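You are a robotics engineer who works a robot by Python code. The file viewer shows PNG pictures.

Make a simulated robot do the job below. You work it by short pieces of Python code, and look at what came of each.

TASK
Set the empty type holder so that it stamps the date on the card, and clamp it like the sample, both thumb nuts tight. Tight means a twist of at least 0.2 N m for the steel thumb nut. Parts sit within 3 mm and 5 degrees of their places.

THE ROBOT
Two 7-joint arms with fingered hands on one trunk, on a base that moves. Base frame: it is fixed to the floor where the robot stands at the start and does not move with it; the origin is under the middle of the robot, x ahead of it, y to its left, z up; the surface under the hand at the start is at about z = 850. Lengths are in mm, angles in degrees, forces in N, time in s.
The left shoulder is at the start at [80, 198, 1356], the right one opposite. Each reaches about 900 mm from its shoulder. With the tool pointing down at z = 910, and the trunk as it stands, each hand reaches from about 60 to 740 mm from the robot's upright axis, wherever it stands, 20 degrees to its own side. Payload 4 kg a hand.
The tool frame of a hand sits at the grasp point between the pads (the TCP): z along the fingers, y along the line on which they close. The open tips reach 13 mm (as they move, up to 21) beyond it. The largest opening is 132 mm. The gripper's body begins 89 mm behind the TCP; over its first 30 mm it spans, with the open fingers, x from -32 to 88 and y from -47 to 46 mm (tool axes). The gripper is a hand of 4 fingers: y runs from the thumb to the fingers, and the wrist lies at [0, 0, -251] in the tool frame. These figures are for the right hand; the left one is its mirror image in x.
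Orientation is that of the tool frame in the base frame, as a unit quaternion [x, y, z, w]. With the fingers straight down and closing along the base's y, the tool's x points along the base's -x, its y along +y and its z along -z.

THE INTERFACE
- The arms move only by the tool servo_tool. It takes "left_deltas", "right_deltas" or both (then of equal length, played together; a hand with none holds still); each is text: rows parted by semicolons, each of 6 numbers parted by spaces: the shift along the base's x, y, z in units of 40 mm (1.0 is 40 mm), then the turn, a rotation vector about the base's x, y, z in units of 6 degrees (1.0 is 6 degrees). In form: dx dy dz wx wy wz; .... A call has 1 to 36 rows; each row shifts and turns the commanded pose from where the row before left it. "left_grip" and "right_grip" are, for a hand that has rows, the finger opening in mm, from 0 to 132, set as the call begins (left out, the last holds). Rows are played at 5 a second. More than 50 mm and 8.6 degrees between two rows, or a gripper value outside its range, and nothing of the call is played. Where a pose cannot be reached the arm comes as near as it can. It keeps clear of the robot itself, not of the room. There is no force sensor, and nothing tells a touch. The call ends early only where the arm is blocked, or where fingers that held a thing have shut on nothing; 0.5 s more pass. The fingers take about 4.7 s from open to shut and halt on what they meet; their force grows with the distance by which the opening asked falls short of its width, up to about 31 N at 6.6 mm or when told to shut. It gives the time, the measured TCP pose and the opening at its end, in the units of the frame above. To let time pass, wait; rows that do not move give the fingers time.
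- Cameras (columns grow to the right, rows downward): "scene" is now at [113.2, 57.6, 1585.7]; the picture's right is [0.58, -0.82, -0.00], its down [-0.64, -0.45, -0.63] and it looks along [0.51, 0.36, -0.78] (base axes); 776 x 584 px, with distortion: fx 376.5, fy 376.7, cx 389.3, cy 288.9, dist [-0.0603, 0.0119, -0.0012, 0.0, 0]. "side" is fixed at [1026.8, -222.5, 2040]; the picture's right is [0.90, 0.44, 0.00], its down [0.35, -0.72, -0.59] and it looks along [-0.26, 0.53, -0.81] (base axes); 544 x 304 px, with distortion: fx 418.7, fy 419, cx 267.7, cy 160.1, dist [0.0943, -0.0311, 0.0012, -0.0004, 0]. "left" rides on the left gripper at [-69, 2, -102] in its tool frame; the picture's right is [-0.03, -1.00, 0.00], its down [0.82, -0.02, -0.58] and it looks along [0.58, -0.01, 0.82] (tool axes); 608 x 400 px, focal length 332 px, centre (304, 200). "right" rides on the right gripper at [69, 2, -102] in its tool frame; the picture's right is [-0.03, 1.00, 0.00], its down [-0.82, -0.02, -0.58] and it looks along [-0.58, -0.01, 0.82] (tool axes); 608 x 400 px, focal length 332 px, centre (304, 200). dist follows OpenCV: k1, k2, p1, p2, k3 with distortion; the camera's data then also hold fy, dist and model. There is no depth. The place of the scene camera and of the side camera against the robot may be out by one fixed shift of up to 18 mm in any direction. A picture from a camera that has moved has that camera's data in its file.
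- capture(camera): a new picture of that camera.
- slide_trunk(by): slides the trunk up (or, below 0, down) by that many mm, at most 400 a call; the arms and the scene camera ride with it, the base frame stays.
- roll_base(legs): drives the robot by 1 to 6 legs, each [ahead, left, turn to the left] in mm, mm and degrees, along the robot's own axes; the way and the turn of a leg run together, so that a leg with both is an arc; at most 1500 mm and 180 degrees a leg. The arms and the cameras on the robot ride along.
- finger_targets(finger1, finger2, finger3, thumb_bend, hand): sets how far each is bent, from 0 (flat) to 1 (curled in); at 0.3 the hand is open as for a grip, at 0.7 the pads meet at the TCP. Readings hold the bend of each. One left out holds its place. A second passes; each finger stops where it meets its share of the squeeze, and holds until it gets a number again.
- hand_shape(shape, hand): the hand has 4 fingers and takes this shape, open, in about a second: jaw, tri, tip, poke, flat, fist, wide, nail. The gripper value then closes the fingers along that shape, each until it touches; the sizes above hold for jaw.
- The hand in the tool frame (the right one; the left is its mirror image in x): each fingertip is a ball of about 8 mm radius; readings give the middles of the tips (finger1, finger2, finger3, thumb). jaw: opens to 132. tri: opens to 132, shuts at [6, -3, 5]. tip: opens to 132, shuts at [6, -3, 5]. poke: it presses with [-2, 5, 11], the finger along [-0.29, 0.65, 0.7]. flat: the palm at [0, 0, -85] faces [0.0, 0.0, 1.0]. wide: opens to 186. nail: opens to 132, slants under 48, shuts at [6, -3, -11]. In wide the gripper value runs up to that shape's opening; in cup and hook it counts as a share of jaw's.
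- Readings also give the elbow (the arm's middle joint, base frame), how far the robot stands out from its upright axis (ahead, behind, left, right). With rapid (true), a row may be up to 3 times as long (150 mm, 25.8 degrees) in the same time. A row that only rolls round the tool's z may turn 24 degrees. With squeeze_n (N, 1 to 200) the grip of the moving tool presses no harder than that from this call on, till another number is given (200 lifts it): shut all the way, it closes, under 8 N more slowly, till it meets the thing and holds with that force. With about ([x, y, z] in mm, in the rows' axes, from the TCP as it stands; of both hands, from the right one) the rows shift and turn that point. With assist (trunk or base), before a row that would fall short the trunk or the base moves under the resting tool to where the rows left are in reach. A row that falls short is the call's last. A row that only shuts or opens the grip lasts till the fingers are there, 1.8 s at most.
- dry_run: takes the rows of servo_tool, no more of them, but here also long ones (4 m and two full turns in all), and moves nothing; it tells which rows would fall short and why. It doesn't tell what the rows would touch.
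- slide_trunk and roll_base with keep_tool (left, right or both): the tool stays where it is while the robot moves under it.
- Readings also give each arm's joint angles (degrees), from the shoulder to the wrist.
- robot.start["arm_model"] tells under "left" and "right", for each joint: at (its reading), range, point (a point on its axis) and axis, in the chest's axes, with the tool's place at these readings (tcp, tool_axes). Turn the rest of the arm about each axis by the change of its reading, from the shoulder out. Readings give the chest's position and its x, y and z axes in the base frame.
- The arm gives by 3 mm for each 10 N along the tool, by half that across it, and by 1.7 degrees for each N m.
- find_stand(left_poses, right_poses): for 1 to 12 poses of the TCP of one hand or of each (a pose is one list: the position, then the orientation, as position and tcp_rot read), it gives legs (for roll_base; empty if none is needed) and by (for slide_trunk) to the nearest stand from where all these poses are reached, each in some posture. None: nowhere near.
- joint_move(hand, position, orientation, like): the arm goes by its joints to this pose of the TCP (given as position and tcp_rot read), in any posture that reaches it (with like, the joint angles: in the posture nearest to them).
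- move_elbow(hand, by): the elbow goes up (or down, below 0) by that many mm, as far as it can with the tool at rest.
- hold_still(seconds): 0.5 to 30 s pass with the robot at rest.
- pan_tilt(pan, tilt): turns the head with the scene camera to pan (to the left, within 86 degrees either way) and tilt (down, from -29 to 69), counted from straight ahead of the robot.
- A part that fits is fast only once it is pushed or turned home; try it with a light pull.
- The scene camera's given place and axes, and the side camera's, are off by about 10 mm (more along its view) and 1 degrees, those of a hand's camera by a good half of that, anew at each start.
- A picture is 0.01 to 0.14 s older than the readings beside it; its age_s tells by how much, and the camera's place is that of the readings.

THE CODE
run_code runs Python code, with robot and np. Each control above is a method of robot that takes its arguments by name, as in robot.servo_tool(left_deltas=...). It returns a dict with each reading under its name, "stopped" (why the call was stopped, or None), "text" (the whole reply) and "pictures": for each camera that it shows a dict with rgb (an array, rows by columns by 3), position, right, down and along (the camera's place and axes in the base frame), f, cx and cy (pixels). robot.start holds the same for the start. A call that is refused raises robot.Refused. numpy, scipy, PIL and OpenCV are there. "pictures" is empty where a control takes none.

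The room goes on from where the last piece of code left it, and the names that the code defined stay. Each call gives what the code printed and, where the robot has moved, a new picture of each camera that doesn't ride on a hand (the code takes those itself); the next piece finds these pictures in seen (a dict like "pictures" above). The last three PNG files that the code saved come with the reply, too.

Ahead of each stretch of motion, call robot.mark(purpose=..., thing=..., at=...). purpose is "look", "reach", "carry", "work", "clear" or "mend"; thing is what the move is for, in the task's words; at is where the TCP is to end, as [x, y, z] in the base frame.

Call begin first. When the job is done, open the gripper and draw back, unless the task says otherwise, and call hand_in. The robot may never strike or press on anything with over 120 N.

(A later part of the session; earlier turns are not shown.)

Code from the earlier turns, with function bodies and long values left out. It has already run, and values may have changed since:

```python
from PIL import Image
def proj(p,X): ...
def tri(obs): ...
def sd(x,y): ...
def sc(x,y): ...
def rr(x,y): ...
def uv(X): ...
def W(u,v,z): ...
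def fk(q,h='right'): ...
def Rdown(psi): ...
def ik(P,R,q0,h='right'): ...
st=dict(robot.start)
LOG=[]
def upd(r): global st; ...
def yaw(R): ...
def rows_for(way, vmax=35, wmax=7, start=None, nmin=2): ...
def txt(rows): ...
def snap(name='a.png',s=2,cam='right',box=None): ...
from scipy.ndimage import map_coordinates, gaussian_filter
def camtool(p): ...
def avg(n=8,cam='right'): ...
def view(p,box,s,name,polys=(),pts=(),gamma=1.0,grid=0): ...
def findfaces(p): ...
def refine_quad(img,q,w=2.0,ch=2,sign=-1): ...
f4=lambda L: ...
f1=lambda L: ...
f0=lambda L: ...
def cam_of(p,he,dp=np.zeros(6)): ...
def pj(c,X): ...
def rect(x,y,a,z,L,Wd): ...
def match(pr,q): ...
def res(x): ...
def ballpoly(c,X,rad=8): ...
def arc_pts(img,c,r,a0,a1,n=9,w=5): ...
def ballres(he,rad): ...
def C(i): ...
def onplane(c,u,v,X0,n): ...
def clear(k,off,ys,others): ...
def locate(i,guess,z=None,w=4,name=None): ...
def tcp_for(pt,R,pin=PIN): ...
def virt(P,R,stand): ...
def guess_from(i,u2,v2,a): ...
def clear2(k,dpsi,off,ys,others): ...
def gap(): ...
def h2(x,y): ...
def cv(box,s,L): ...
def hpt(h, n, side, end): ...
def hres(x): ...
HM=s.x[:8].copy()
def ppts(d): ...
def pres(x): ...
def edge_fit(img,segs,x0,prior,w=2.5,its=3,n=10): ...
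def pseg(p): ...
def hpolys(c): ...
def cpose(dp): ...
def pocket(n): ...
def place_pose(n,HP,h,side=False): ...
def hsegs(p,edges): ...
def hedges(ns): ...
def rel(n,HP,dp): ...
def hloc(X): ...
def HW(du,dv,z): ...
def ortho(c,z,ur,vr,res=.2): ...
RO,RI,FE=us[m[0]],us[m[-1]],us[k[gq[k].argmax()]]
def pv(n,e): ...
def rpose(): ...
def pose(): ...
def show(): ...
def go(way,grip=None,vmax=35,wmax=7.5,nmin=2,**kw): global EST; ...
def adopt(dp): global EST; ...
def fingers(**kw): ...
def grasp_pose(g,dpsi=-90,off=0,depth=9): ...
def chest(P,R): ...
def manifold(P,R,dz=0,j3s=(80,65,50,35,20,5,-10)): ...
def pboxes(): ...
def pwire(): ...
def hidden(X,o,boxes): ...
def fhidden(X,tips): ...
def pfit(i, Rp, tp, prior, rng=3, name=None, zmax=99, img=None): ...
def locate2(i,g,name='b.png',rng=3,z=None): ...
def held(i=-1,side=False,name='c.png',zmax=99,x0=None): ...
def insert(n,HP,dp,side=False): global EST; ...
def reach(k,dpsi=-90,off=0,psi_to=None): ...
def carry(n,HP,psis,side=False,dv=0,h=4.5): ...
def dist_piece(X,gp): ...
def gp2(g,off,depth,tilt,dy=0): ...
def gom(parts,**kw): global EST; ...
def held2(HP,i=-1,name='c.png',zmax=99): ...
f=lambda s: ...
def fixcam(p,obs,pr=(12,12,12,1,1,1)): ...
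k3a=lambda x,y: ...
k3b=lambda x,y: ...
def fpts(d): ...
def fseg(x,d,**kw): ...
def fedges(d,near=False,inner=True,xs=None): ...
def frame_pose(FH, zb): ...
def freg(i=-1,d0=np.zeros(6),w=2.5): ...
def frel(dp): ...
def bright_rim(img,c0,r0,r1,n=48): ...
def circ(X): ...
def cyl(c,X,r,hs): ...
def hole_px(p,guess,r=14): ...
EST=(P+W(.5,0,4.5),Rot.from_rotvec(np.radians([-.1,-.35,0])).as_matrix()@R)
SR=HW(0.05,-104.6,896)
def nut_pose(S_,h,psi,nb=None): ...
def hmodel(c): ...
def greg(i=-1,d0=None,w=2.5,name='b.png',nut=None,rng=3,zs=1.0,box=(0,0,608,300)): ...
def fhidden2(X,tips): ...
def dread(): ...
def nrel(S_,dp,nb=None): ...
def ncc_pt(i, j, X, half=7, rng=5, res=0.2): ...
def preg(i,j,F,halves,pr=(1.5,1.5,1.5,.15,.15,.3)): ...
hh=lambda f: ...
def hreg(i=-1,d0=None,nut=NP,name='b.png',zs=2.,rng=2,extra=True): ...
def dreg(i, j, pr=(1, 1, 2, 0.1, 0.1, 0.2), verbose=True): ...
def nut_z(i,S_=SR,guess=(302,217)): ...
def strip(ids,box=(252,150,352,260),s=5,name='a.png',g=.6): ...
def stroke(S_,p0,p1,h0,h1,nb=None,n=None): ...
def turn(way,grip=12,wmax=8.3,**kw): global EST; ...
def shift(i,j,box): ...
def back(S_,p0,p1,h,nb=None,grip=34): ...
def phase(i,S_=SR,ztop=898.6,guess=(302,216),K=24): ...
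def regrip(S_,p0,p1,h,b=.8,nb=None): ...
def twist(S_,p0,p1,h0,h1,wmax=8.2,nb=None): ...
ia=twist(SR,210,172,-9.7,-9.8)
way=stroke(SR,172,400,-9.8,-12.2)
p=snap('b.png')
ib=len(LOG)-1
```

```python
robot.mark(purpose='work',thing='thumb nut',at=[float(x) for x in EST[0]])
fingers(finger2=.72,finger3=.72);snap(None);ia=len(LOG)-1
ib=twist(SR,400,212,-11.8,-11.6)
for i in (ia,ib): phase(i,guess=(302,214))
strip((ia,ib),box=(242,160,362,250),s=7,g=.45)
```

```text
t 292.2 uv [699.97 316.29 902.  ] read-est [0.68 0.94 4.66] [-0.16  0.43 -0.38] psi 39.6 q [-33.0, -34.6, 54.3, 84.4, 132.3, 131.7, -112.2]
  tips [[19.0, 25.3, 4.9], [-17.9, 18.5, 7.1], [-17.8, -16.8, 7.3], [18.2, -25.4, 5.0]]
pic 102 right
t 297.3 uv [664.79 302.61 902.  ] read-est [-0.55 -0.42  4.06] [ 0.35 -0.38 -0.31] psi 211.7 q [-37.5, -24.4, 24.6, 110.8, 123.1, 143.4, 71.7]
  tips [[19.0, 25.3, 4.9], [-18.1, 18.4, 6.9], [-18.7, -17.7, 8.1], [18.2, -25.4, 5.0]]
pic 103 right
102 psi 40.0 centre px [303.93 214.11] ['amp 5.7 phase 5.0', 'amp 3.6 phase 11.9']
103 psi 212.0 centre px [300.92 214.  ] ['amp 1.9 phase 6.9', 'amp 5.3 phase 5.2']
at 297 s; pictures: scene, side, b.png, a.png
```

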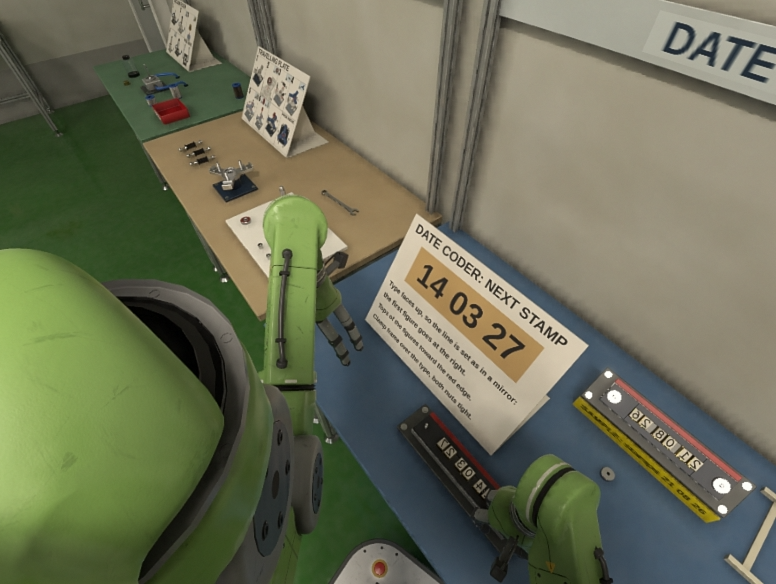

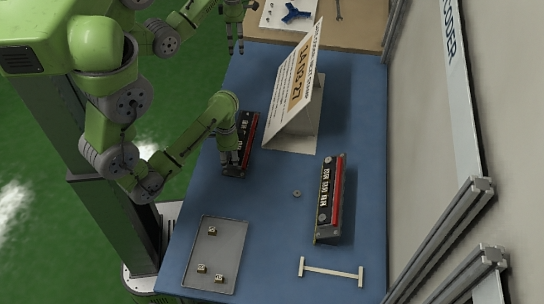

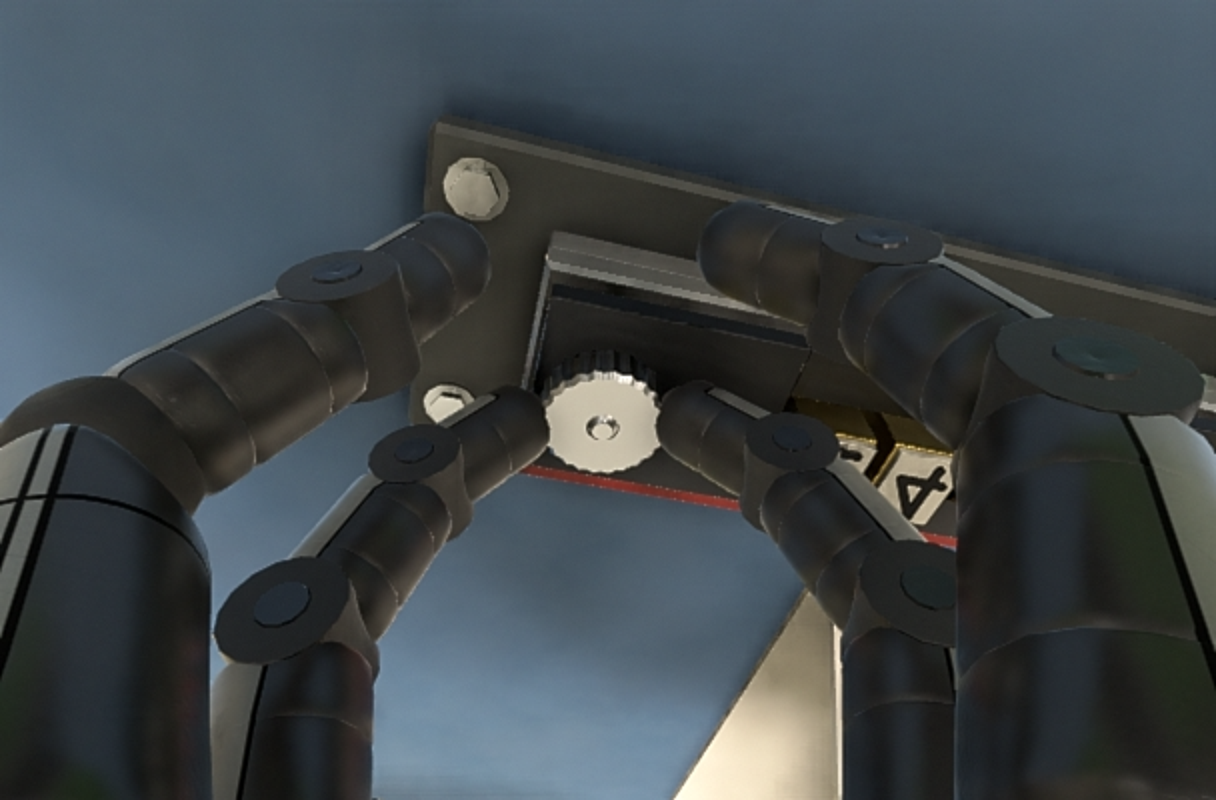

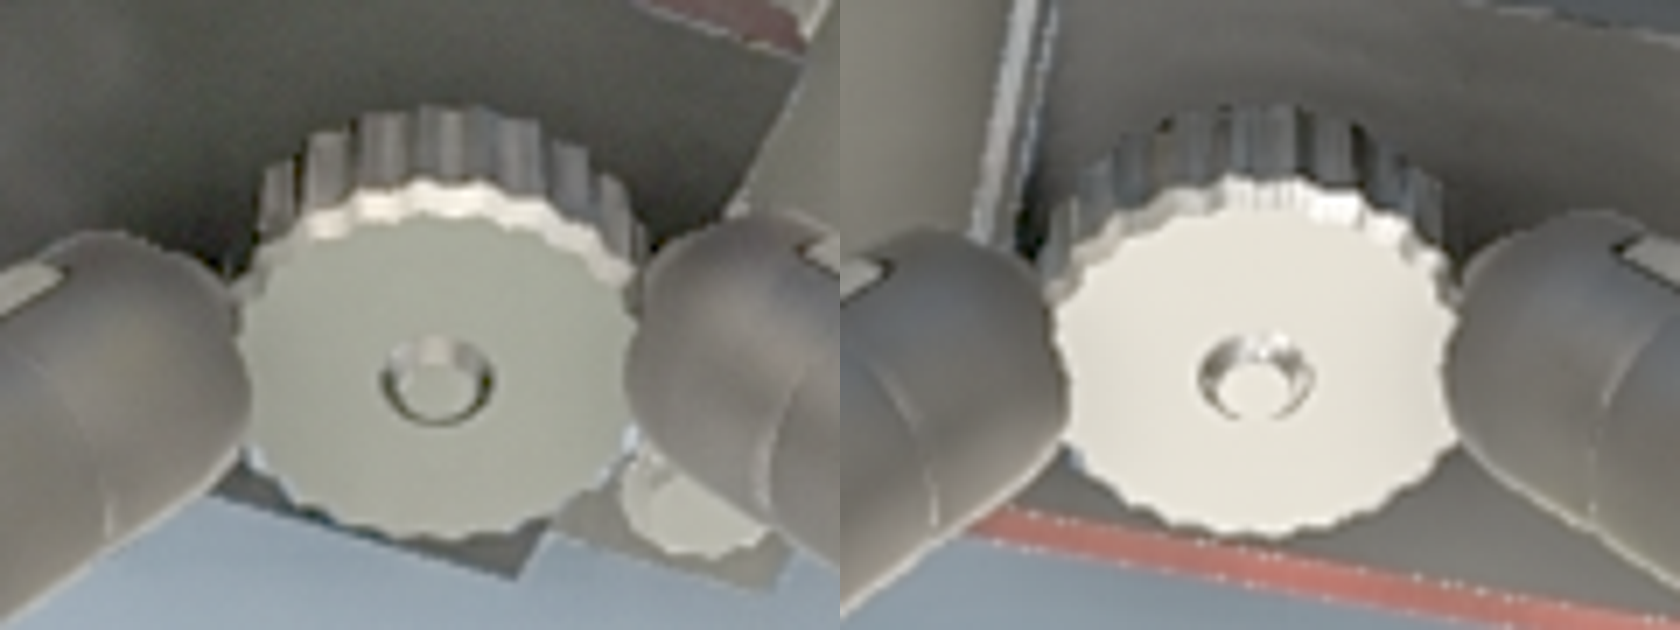

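```python
ia=twist(SR,212,172,-11.6,-11.7);phase(ia,guess=(302,214))
way=stroke(SR,172,400,-11.7,-12.2)
robot.mark(purpose='reach',thing='thumb nut',at=[float(x) for x in way[-1][0]])
fingers(finger2=.6,finger3=.6)
go(way,wmax=8.4);p=snap(None);p['rgb']=avg(4);i1=len(LOG)-1
phase(i1,guess=(302,215));dreg(101,i1)
robot.mark(purpose='work',thing='thumb nut',at=[float(x) for x in EST[0]])
fingers(finger2=.72,finger3=.72);snap(None);i2=len(LOG)-1
phase(i2,guess=(302,213))
assert st['right_fingertips'][1][2]>5.5
ib=twist(SR,400,197,-12.0,-12.0)
phase(ib,guess=(302,213))
strip((ia,i2,ib),box=(242,160,362,250),s=5,g=.45)
```

```text
t 299.0 uv [666.2  315.42 901.7 ] read-est [-0.02  0.04  3.86] [-0.02 -0.34 -0.26] psi 171.7 q [-38.8, -19.0, 18.7, 112.4, 120.8, 146.4, 110.7]
  tips [[19.0, 25.3, 4.9], [-18.1, 18.4, 6.9], [-18.0, -18.9, 7.9], [18.2, -25.4, 5.0]]
pic 104 right
104 psi 172.0 centre px [300.64 213.98] ['amp 2.5 phase 14.8', 'amp 7.7 phase 10.4']
t 300.2 uv [667.99 316.57 903.1 ] read-est [1.77 1.19 5.26] [ 0.54 -0.5  -0.38] psi 171.6 q [-38.8, -19.0, 18.6, 112.8, 121.1, 146.1, 111.0]
  tips [[19.0, 25.3, 4.9], [-17.9, 22.8, 9.2], [-18.8, -22.3, 8.0], [18.2, -25.4, 5.0]]
t 306.5 uv [699.79 315.31 900.  ] read-est [ 0.49 -0.05  2.66] [-0.47 -0.05 -0.48] psi 39.5 q [-33.3, -34.1, 53.0, 85.4, 131.5, 131.9, -111.9]
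  tips [[19.0, 25.3, 4.9], [-18.9, 21.3, 7.2], [-17.9, -24.0, 4.6], [18.2, -25.4, 5.0]]
pic 105 right
105 psi 40.0 centre px [303.69 212.41] ['amp 8.8 phase 14.2', 'amp 1.4 phase 5.3']
101 105 n 2393 moved [-1.08 -0.59  0.68] cmd [0. 0. 0.] rot [-0.12 -0.32 -0.9 ] dp [-0.98 -0.14  2.09] rms 0.74
t 307.3 uv [700.47 314.07 901.2 ] read-est [ 1.18 -1.28  3.86] [-0.25  0.03 -0.74] psi 39.3 q [-33.2, -34.2, 53.1, 85.4, 131.6, 132.1, -112.0]
  tips [[19.0, 25.3, 4.9], [-18.9, 18.2, 6.9], [-18.2, -19.1, 7.2], [18.2, -25.4, 5.0]]
pic 106 right
106 psi 40.0 centre px [301.04 214.16] ['amp 5.7 phase 4.4', 'amp 1.2 phase 11.2']
t 312.9 uv [665.43 308.05 900.7 ] read-est [0.77 0.34 3.16] [ 0.13 -0.1  -0.67] psi 196.3 q [-38.1, -21.7, 21.3, 111.9, 121.9, 145.1, 86.5]
  tips [[19.0, 25.3, 4.9], [-18.6, 16.7, 6.8], [-18.2, -19.1, 7.2], [18.2, -25.4, 5.0]]
pic 107 right
107 psi 197.0 centre px [300.39 214.09] ['amp 3.4 phase 13.1', 'amp 5.0 phase 11.9']
at 313 s; pictures: scene, side, b.png, a.png
```

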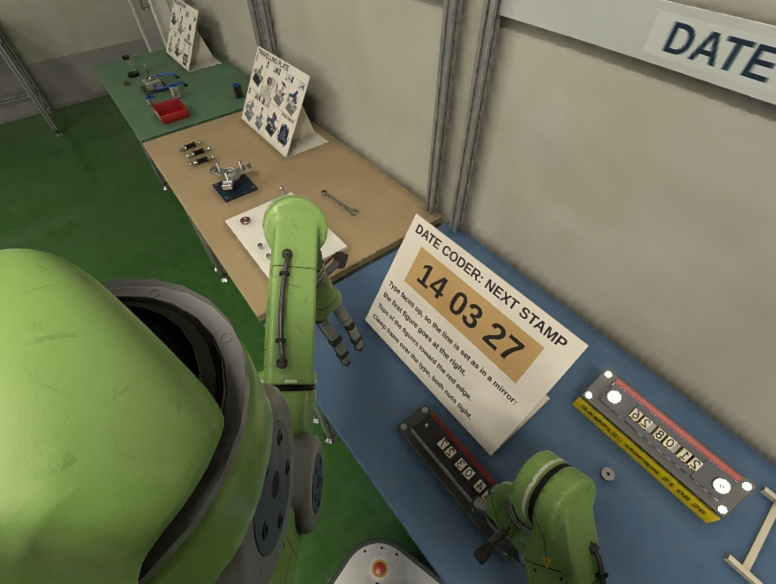

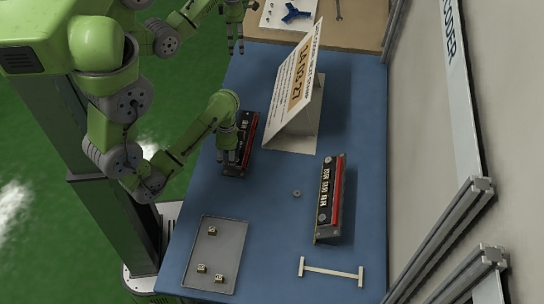

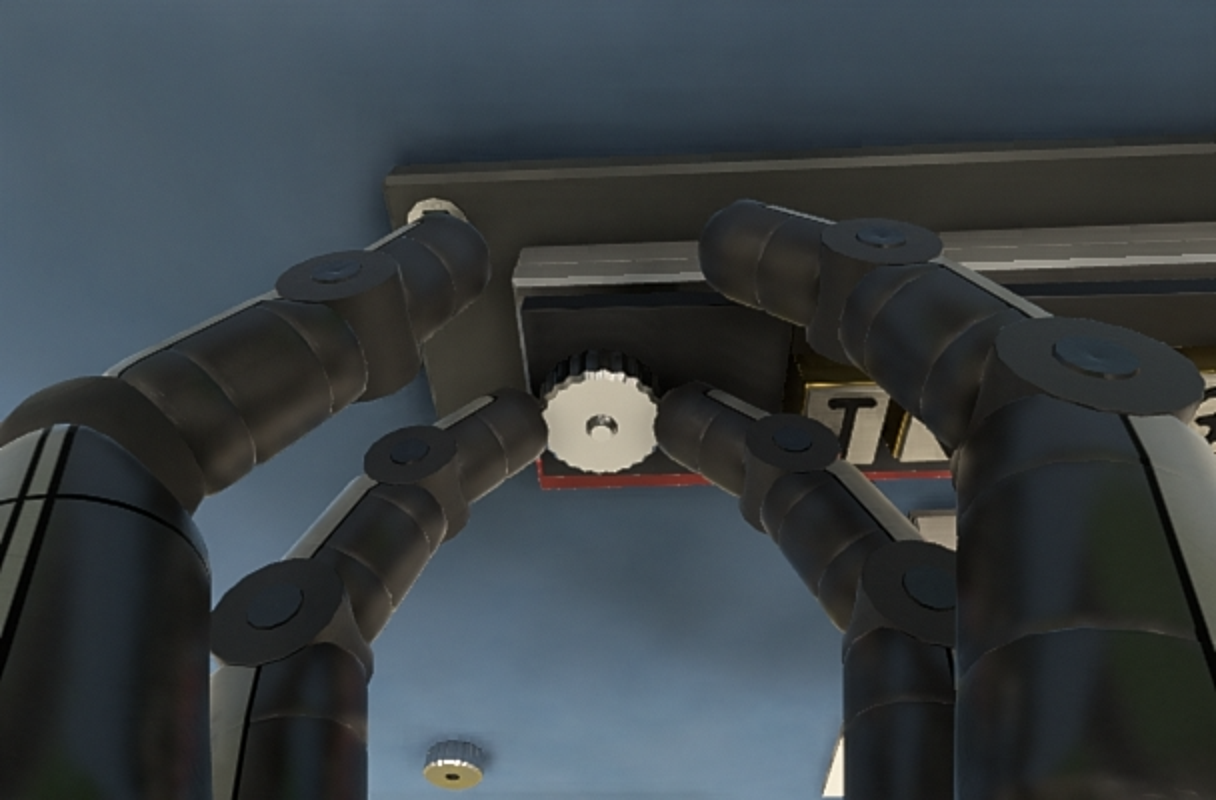

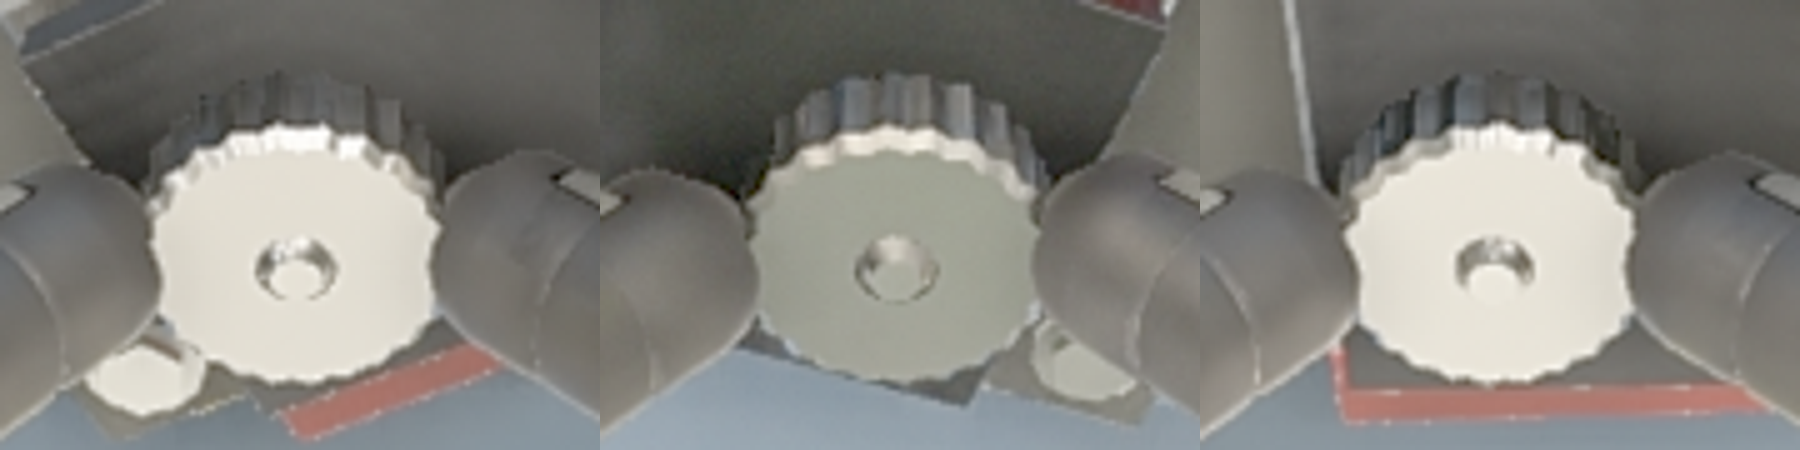

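```python
robot.mark(purpose='work',thing='thumb nut',at=[float(x) for x in nut_pose(SR,-12,186)[0]])
fingers(finger2=.8,finger3=.8);snap(None);ia=len(LOG)-1
ib=twist(SR,197,186,-12.0,-12.0,wmax=3)
for i in (ia,ib): phase(i,guess=(301,214))
strip((107,ia,ib),box=(242,160,362,250),s=5,g=.45)
```

```text
t 313.7 uv [665.37 307.86 900.7 ] read-est [0.72 0.15 3.16] [ 0.13 -0.1  -0.67] psi 196.3 q [-38.0, -21.7, 21.3, 112.0, 122.1, 145.1, 86.4]
  tips [[19.0, 25.3, 4.9], [-18.6, 16.7, 6.8], [-17.4, -17.7, 6.7], [18.2, -25.4, 5.0]]
pic 108 right
t 315.0 uv [665.2  311.24 901.  ] read-est [0.27 0.07 3.46] [ 0.01 -0.23 -0.5 ] psi 185.5 q [-38.5, -20.3, 19.8, 112.3, 121.2, 145.9, 96.9]
  tips [[19.0, 25.3, 4.9], [-18.3, 17.9, 6.6], [-17.4, -17.7, 6.7], [18.2, -25.4, 5.0]]
pic 109 right
108 psi 197.0 centre px [300.67 214.15] ['amp 3.0 phase 13.2', 'amp 4.9 phase 11.8']
109 psi 186.0 centre px [301.4  214.02] ['amp 4.2 phase 5.5', 'amp 5.7 phase 1.5']
at 315 s; pictures: scene, side, b.png, a.png
```

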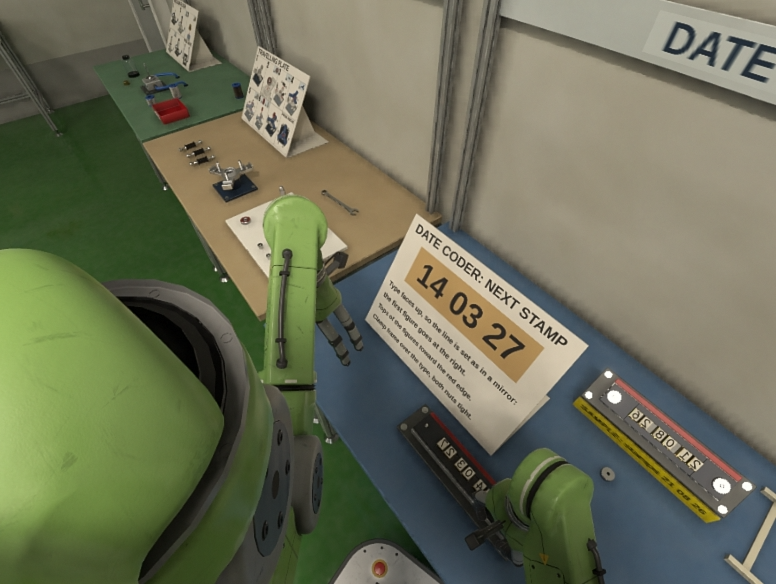

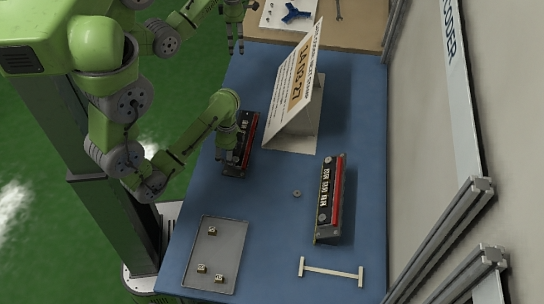

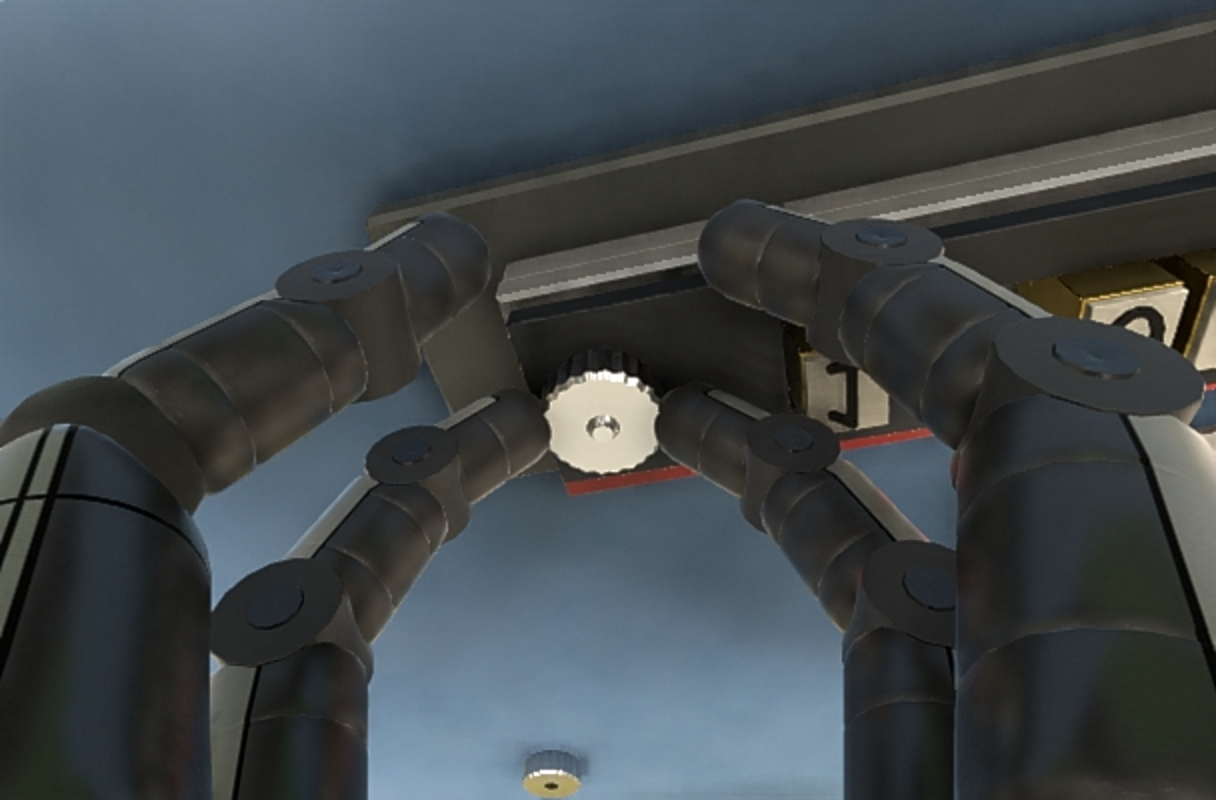

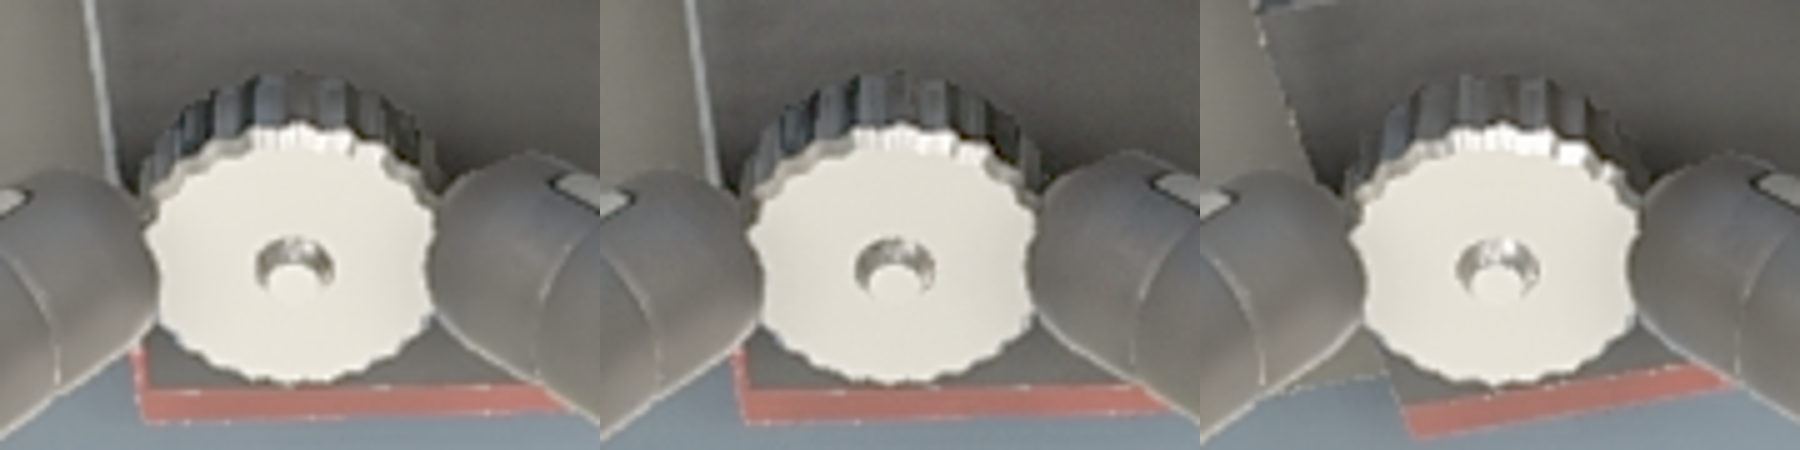

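```python
ib=twist(SR,186,170,-12.0,-12.0,wmax=4)
phase(ib,guess=(301,214));dreg(96,ib)
strip((104,109,ib),box=(242,160,362,250),s=5,g=.45)
```

```text
t 316.2 uv [667.71 314.88 900.9 ] read-est [ 1.22 -1.07  3.36] [ 0.01  0.11 -0.67] psi 169.3 q [-38.5, -18.0, 17.4, 112.9, 120.9, 146.8, 112.4]
  tips [[19.0, 25.3, 4.9], [-18.0, 16.0, 6.6], [-17.4, -17.7, 6.7], [18.2, -25.4, 5.0]]
pic 110 right
110 psi 170.0 centre px [300.37 214.22] ['amp 3.1 phase 5.3', 'amp 7.1 phase 0.3']
96 110 n 2443 moved [-0.24  0.97 -2.16] cmd [ 0.14  0.28 -2.7 ] rot [-0.14  0.59 -0.26] dp [ 0.56 -0.14  2.22] rms 0.98
at 316 s; pictures: scene, side, b.png, a.png
```

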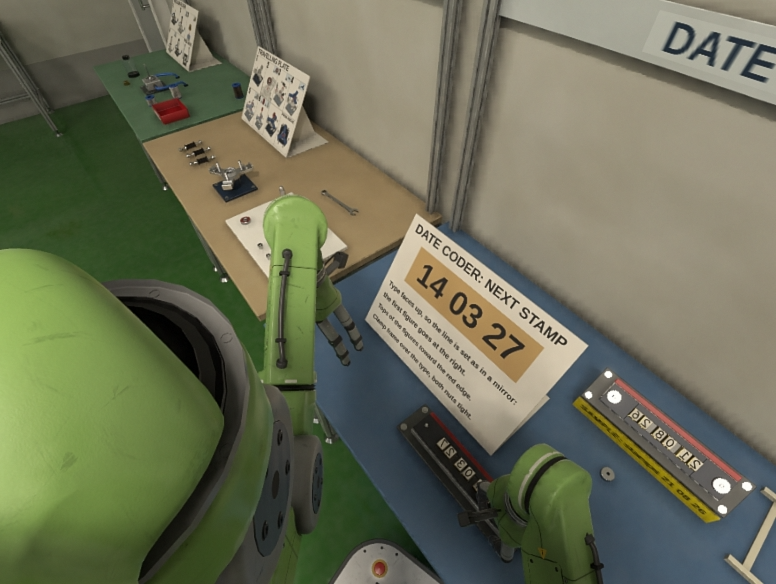

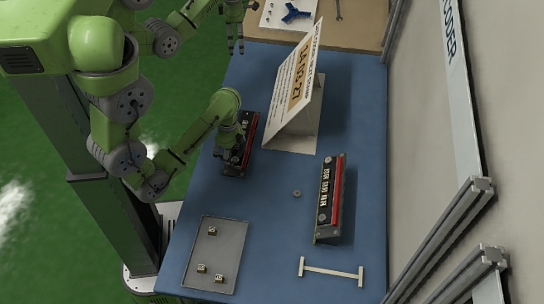

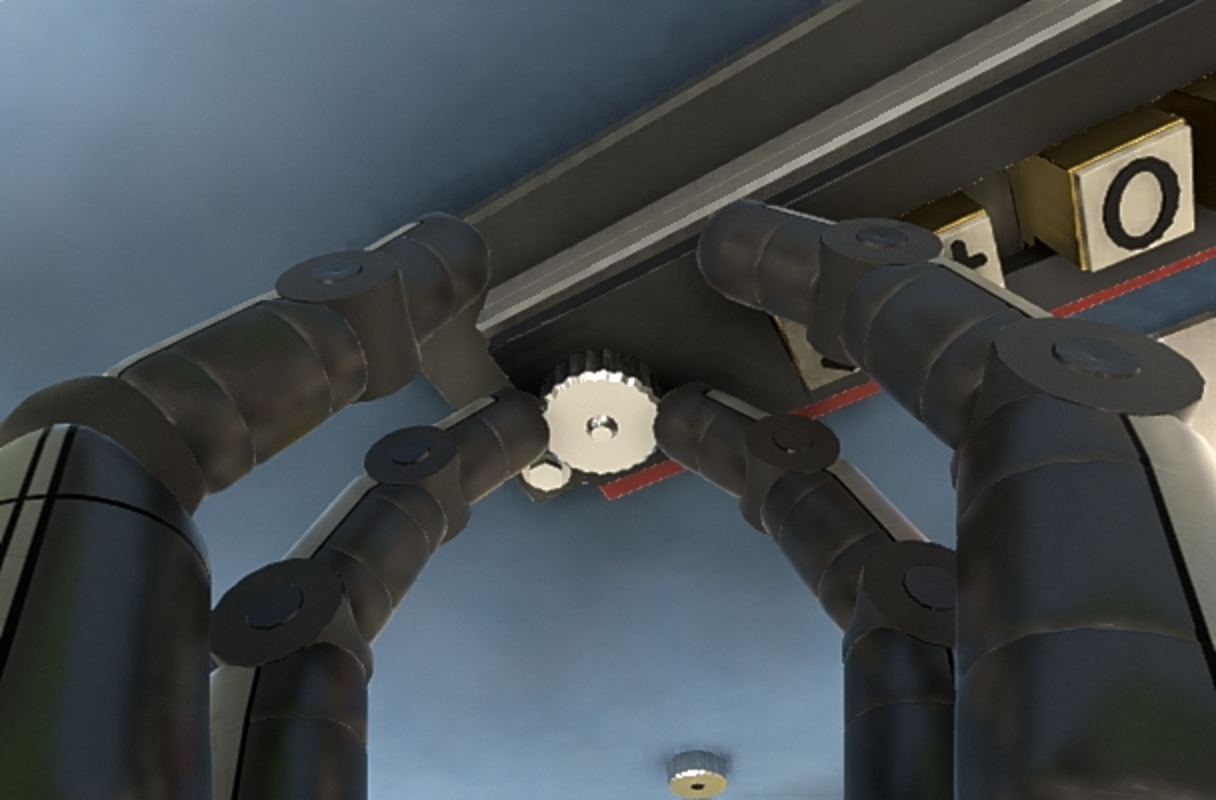

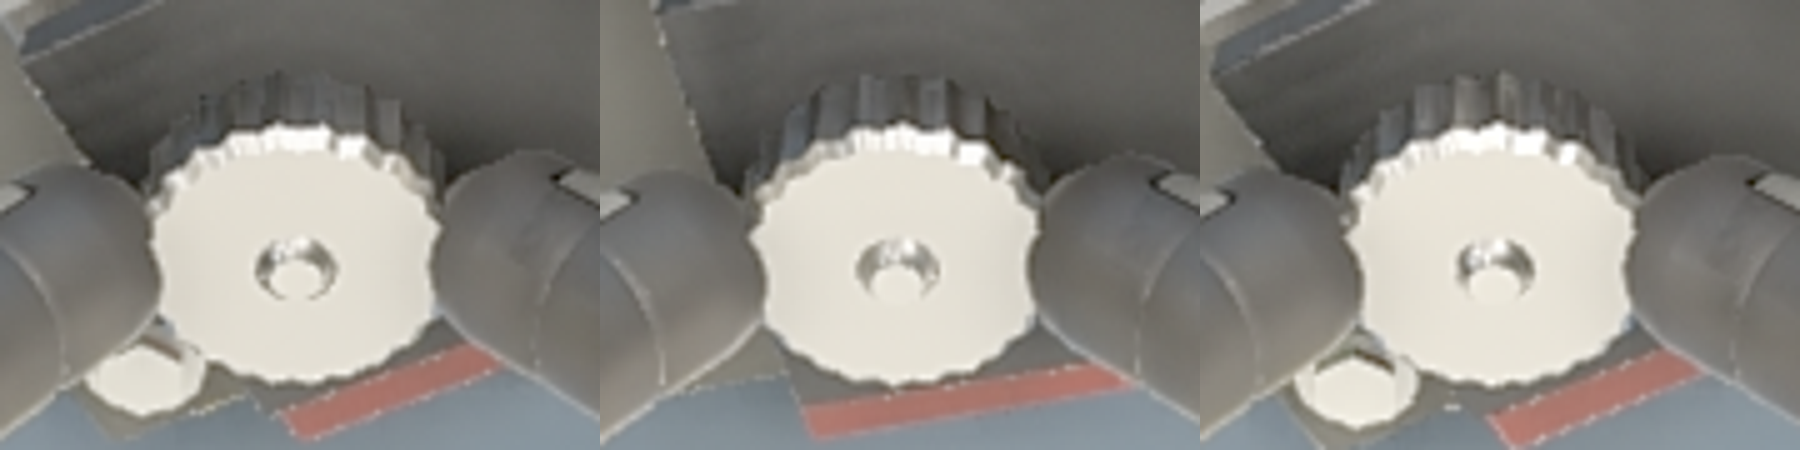

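```python
for i in (100,104): dreg(96,i)
ids=(74,96,100,104,110);ims=[]
for i in ids:
    a=(255*(np.clip(LOG[i]['rgb'],0,255)/255.)**.55).astype(np.uint8);ims.append(Image.fromarray(a).crop((400,0,608,215)).resize((624,645),Image.BICUBIC))
M=Image.new('RGB',(624*3,645*2))
for k,im in enumerate(ims): M.paste(im,((k%3)*624,(k//3)*645))
M.save('a.png')
A=avg(8,'scene');view(A,(390,395,510,530),8,'b.png',gamma=.6)
view(A,(570,365,760,530),7,'c.png',gamma=1.0)
```

```text
96 100 n 2591 moved [ 0.27 -0.14  2.08] cmd [-0.13 -0.29 -0.5 ] rot [-0.24 -0.14  0.21] dp [ 1.33 -0.67  4.26] rms 0.60
96 104 n 2403 moved [-0.76  0.2  -1.06] cmd [-0.13 -0.29 -2.4 ] rot [-0.17  0.25  0.05] dp [ 0.31 -0.34  3.02] rms 0.78
at 316 s; pictures: a.png, b.png, c.png
```

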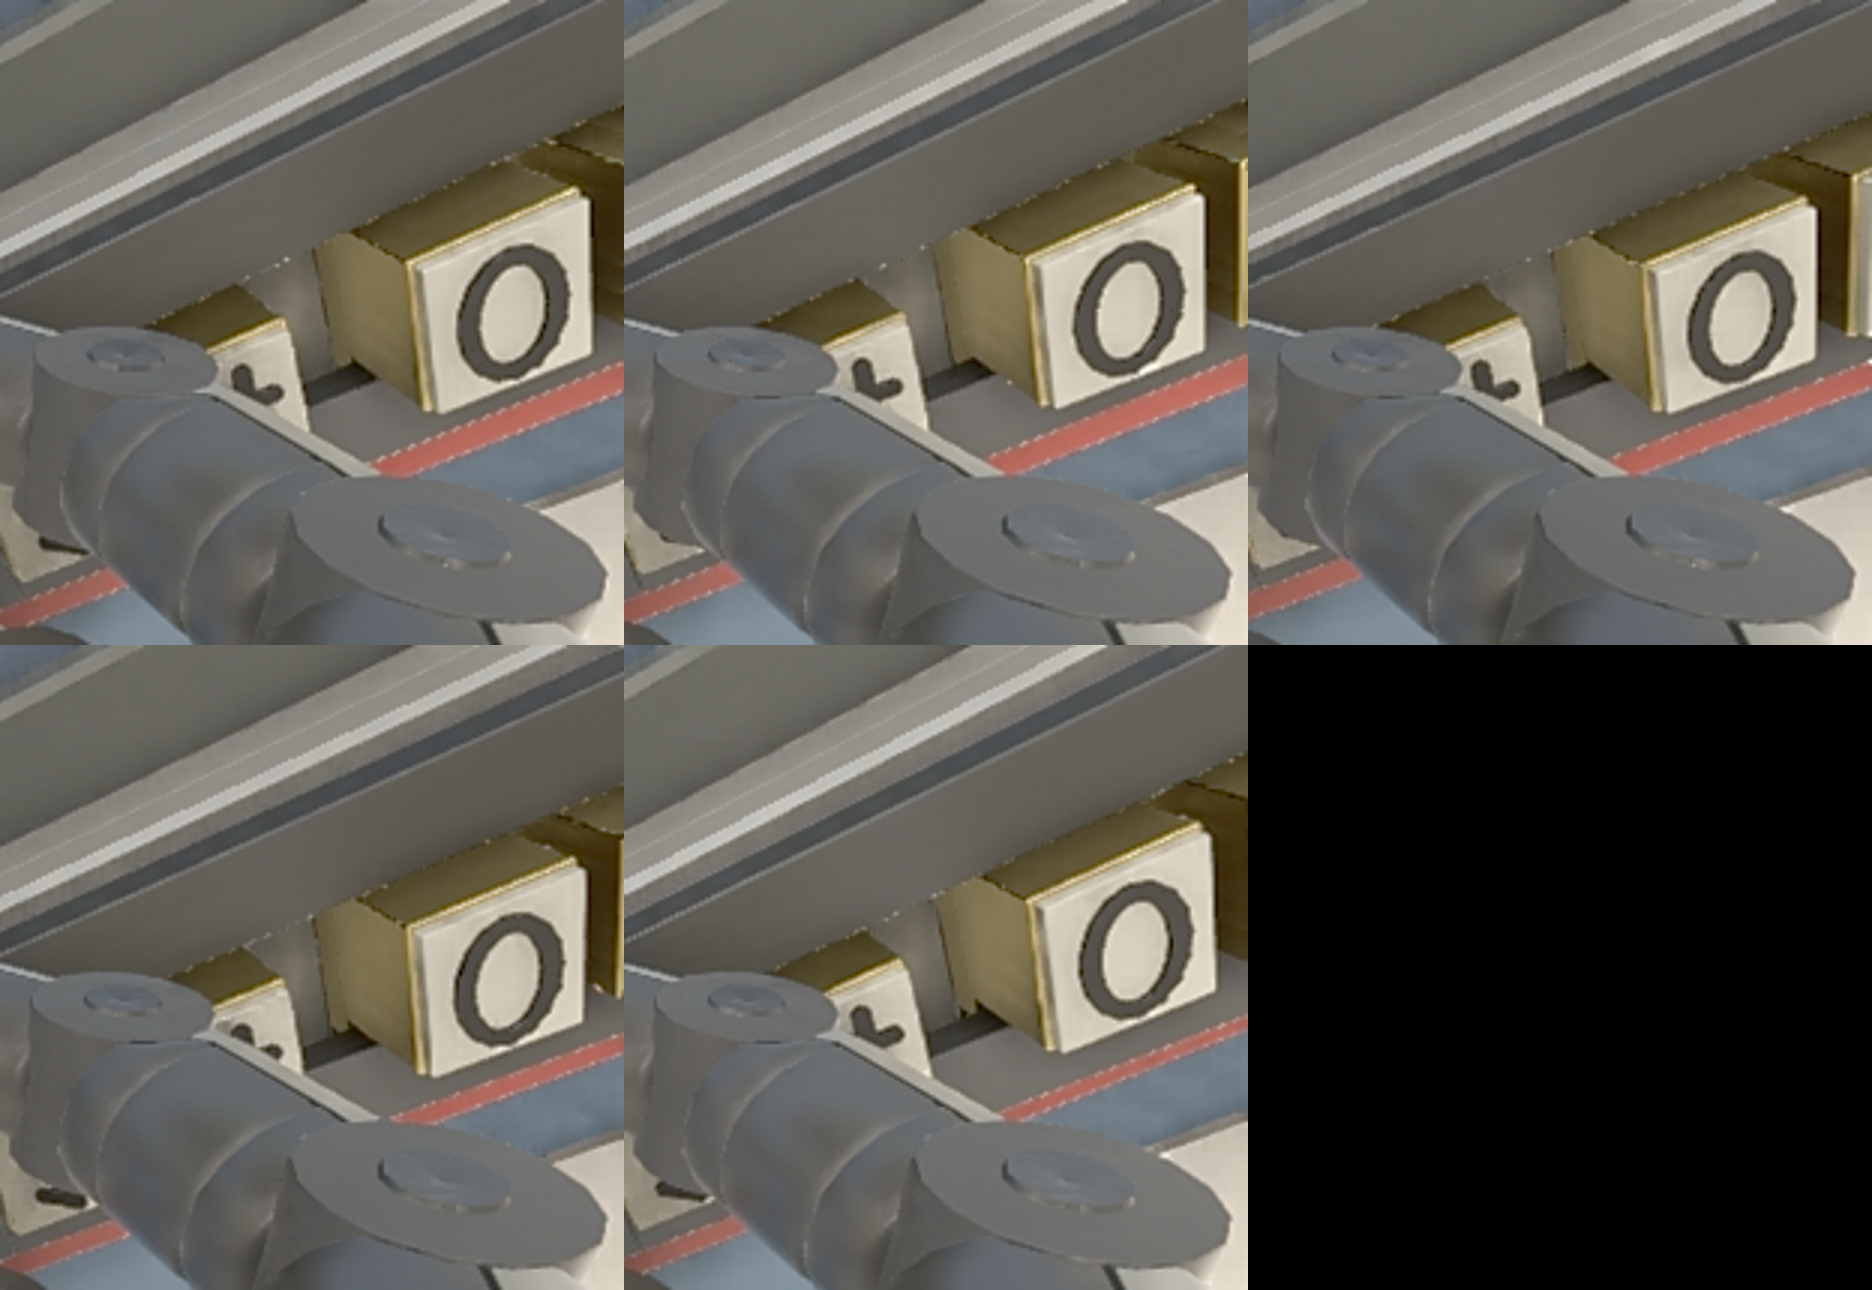

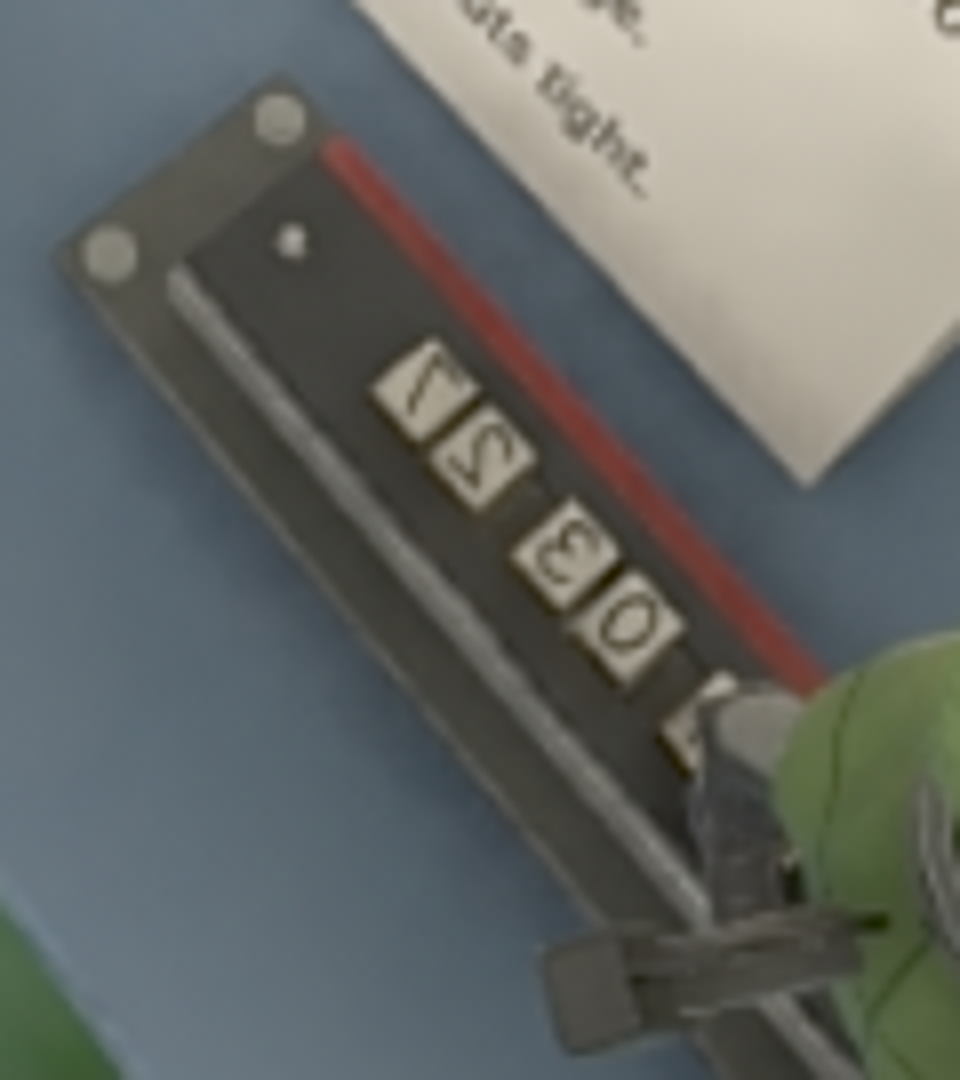

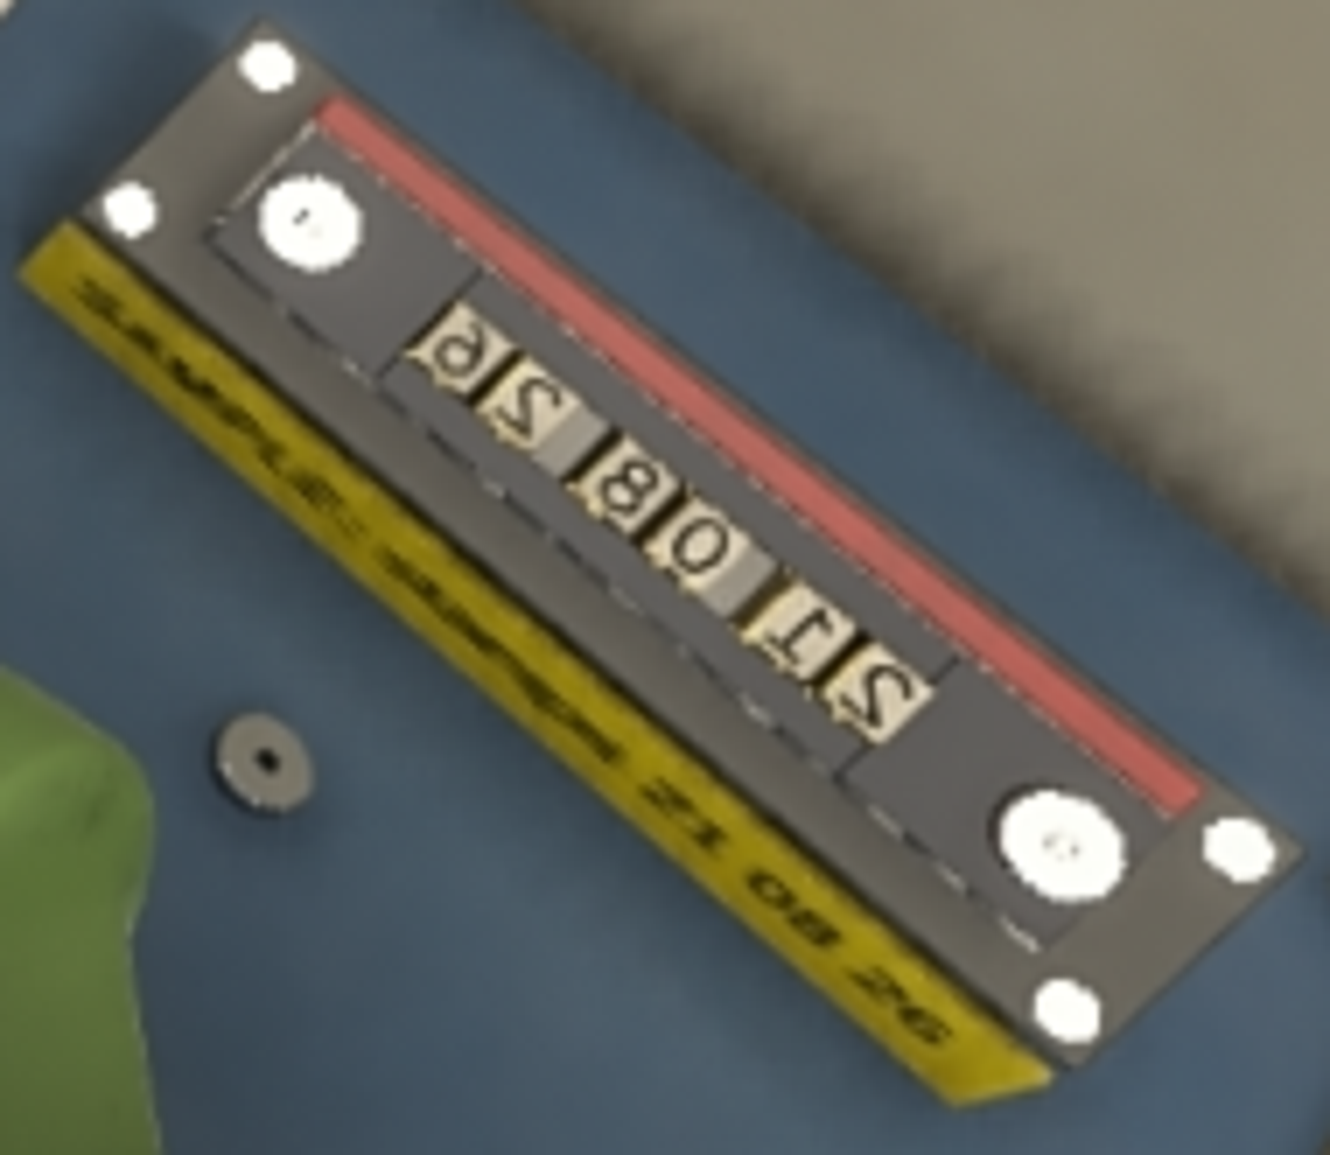

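```python
w=nut_pose(SR,-8.0,172)
robot.mark(purpose='clear',thing='thumb nut',at=[float(x) for x in w[0]])
go([w],grip=33,vmax=1.5);p=snap('b.png');p['rgb']=avg(6);ib=len(LOG)-1
phase(ib,guess=(301,209));dreg(96,ib)
def redw(i,dvs=(-112,-100,-88,-76,-64,-10,0,10,20)):
    # where the frame's far edge cuts the red bar -> height of that edge, if it lies at du=21.7
    c=C(i);a=LOG[i]['rgb'].astype(float);red=a[...,0]-a[...,1];out=[]
    for dv in dvs:
        us=np.arange(22,40,.05);X=np.array([HW(u,dv,HM[3]) for u in us]);q=pj(c,X)
        if q[:,0].max()>605 or q[:,0].min()<2 or q[:,1].min()<2: out.append(None);continue
        v=np.mean([map_coordinates(red,pj(c,X+(HW(0,k,0)-HW(0,0,0)))[:,::-1].T,order=1) for k in(-2,-1,0,1,2)],0)
        if v.max()<30: out.append(None);continue
        m=np.where(v>.5*v.max())[0];out.append(round(float(us[m[-1]]-us[m[0]]),2))
    h=hloc(c['position']);print(i,'cam du %.0f dz %.0f'%(h[0],c['position'][2]-886),'level width %.2f'%(RO-21.7-(21.7-h[0])/(c['position'][2]-886)*(886-HM[3])),out)
for i in (64,70,72,74,76,78,96,100,104,110,ib): redw(i)
strip((96,110,ib),box=(400,0,608,215),s=3,g=.55)
```

```text
t 317.4 uv [667.29 315.22 905.1 ] read-est [ 1.06 -0.17  3.56] [-0.11  0.12 -0.49] psi 171.5 q [-38.3, -18.6, 18.9, 112.5, 119.4, 148.7, 108.7]
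  tips [[18.6, 24.3, 5.4], [-17.9, 22.3, 5.6], [-18.0, -24.3, 6.0], [18.2, -25.4, 5.0]]
pic 111 right
111 psi 172.0 centre px [301.54 206.16] ['amp 3.6 phase 4.4', 'amp 6.4 phase 1.3']
96 111 n 2578 moved [-0.19 -0.31  1.83] cmd [-0.13 -0.29  1.3 ] rot [-0.25  0.46 -0.34] dp [ 0.88 -0.85  2.21] rms 0.94
64 cam du -70 dz 119 level width 5.72 [None, None, None, 4.75, 4.8, 4.9, 4.85, 4.95, None]
70 cam du -69 dz 114 level width 5.53 [3.4, None, None, 3.95, 4.6, 4.7, 4.7, 4.7, None]
72 cam du -72 dz 113 level width 5.28 [3.15, None, None, None, None, 4.45, 4.45, 4.45, None]
74 cam du -71 dz 113 level width 5.30 [3.0, 4.45, None, None, 4.5, 4.35, 4.4, 4.4, None]
76 cam du -71 dz 113 level width 5.30 [3.6, None, None, None, None, 4.4, 4.5, 4.5, None]
78 cam du -67 dz 118 level width 5.84 [None, None, None, 4.65, None, 5.05, 5.1, 5.0, None]
96 cam du -71 dz 115 level width 5.39 [4.45, None, None, None, 4.45, 4.45, 4.55, 4.5, None]
100 cam du -72 dz 116 level width 5.47 [5.0, None, None, 3.55, 4.75, 4.35, 4.35, 4.2, None]
104 cam du -72 dz 114 level width 5.29 [4.3, 4.0, None, None, 3.8, 2.6, 3.2, 3.1, None]
110 cam du -70 dz 113 level width 5.41 [4.75, None, None, None, 3.6, 2.55, 2.45, 2.25, None]
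111 cam du -71 dz 117 level width 5.55 [4.95, 4.7, None, None, 3.9, 2.7, 2.55, 2.4, None]
at 317 s; pictures: scene, side, b.png, a.png
```

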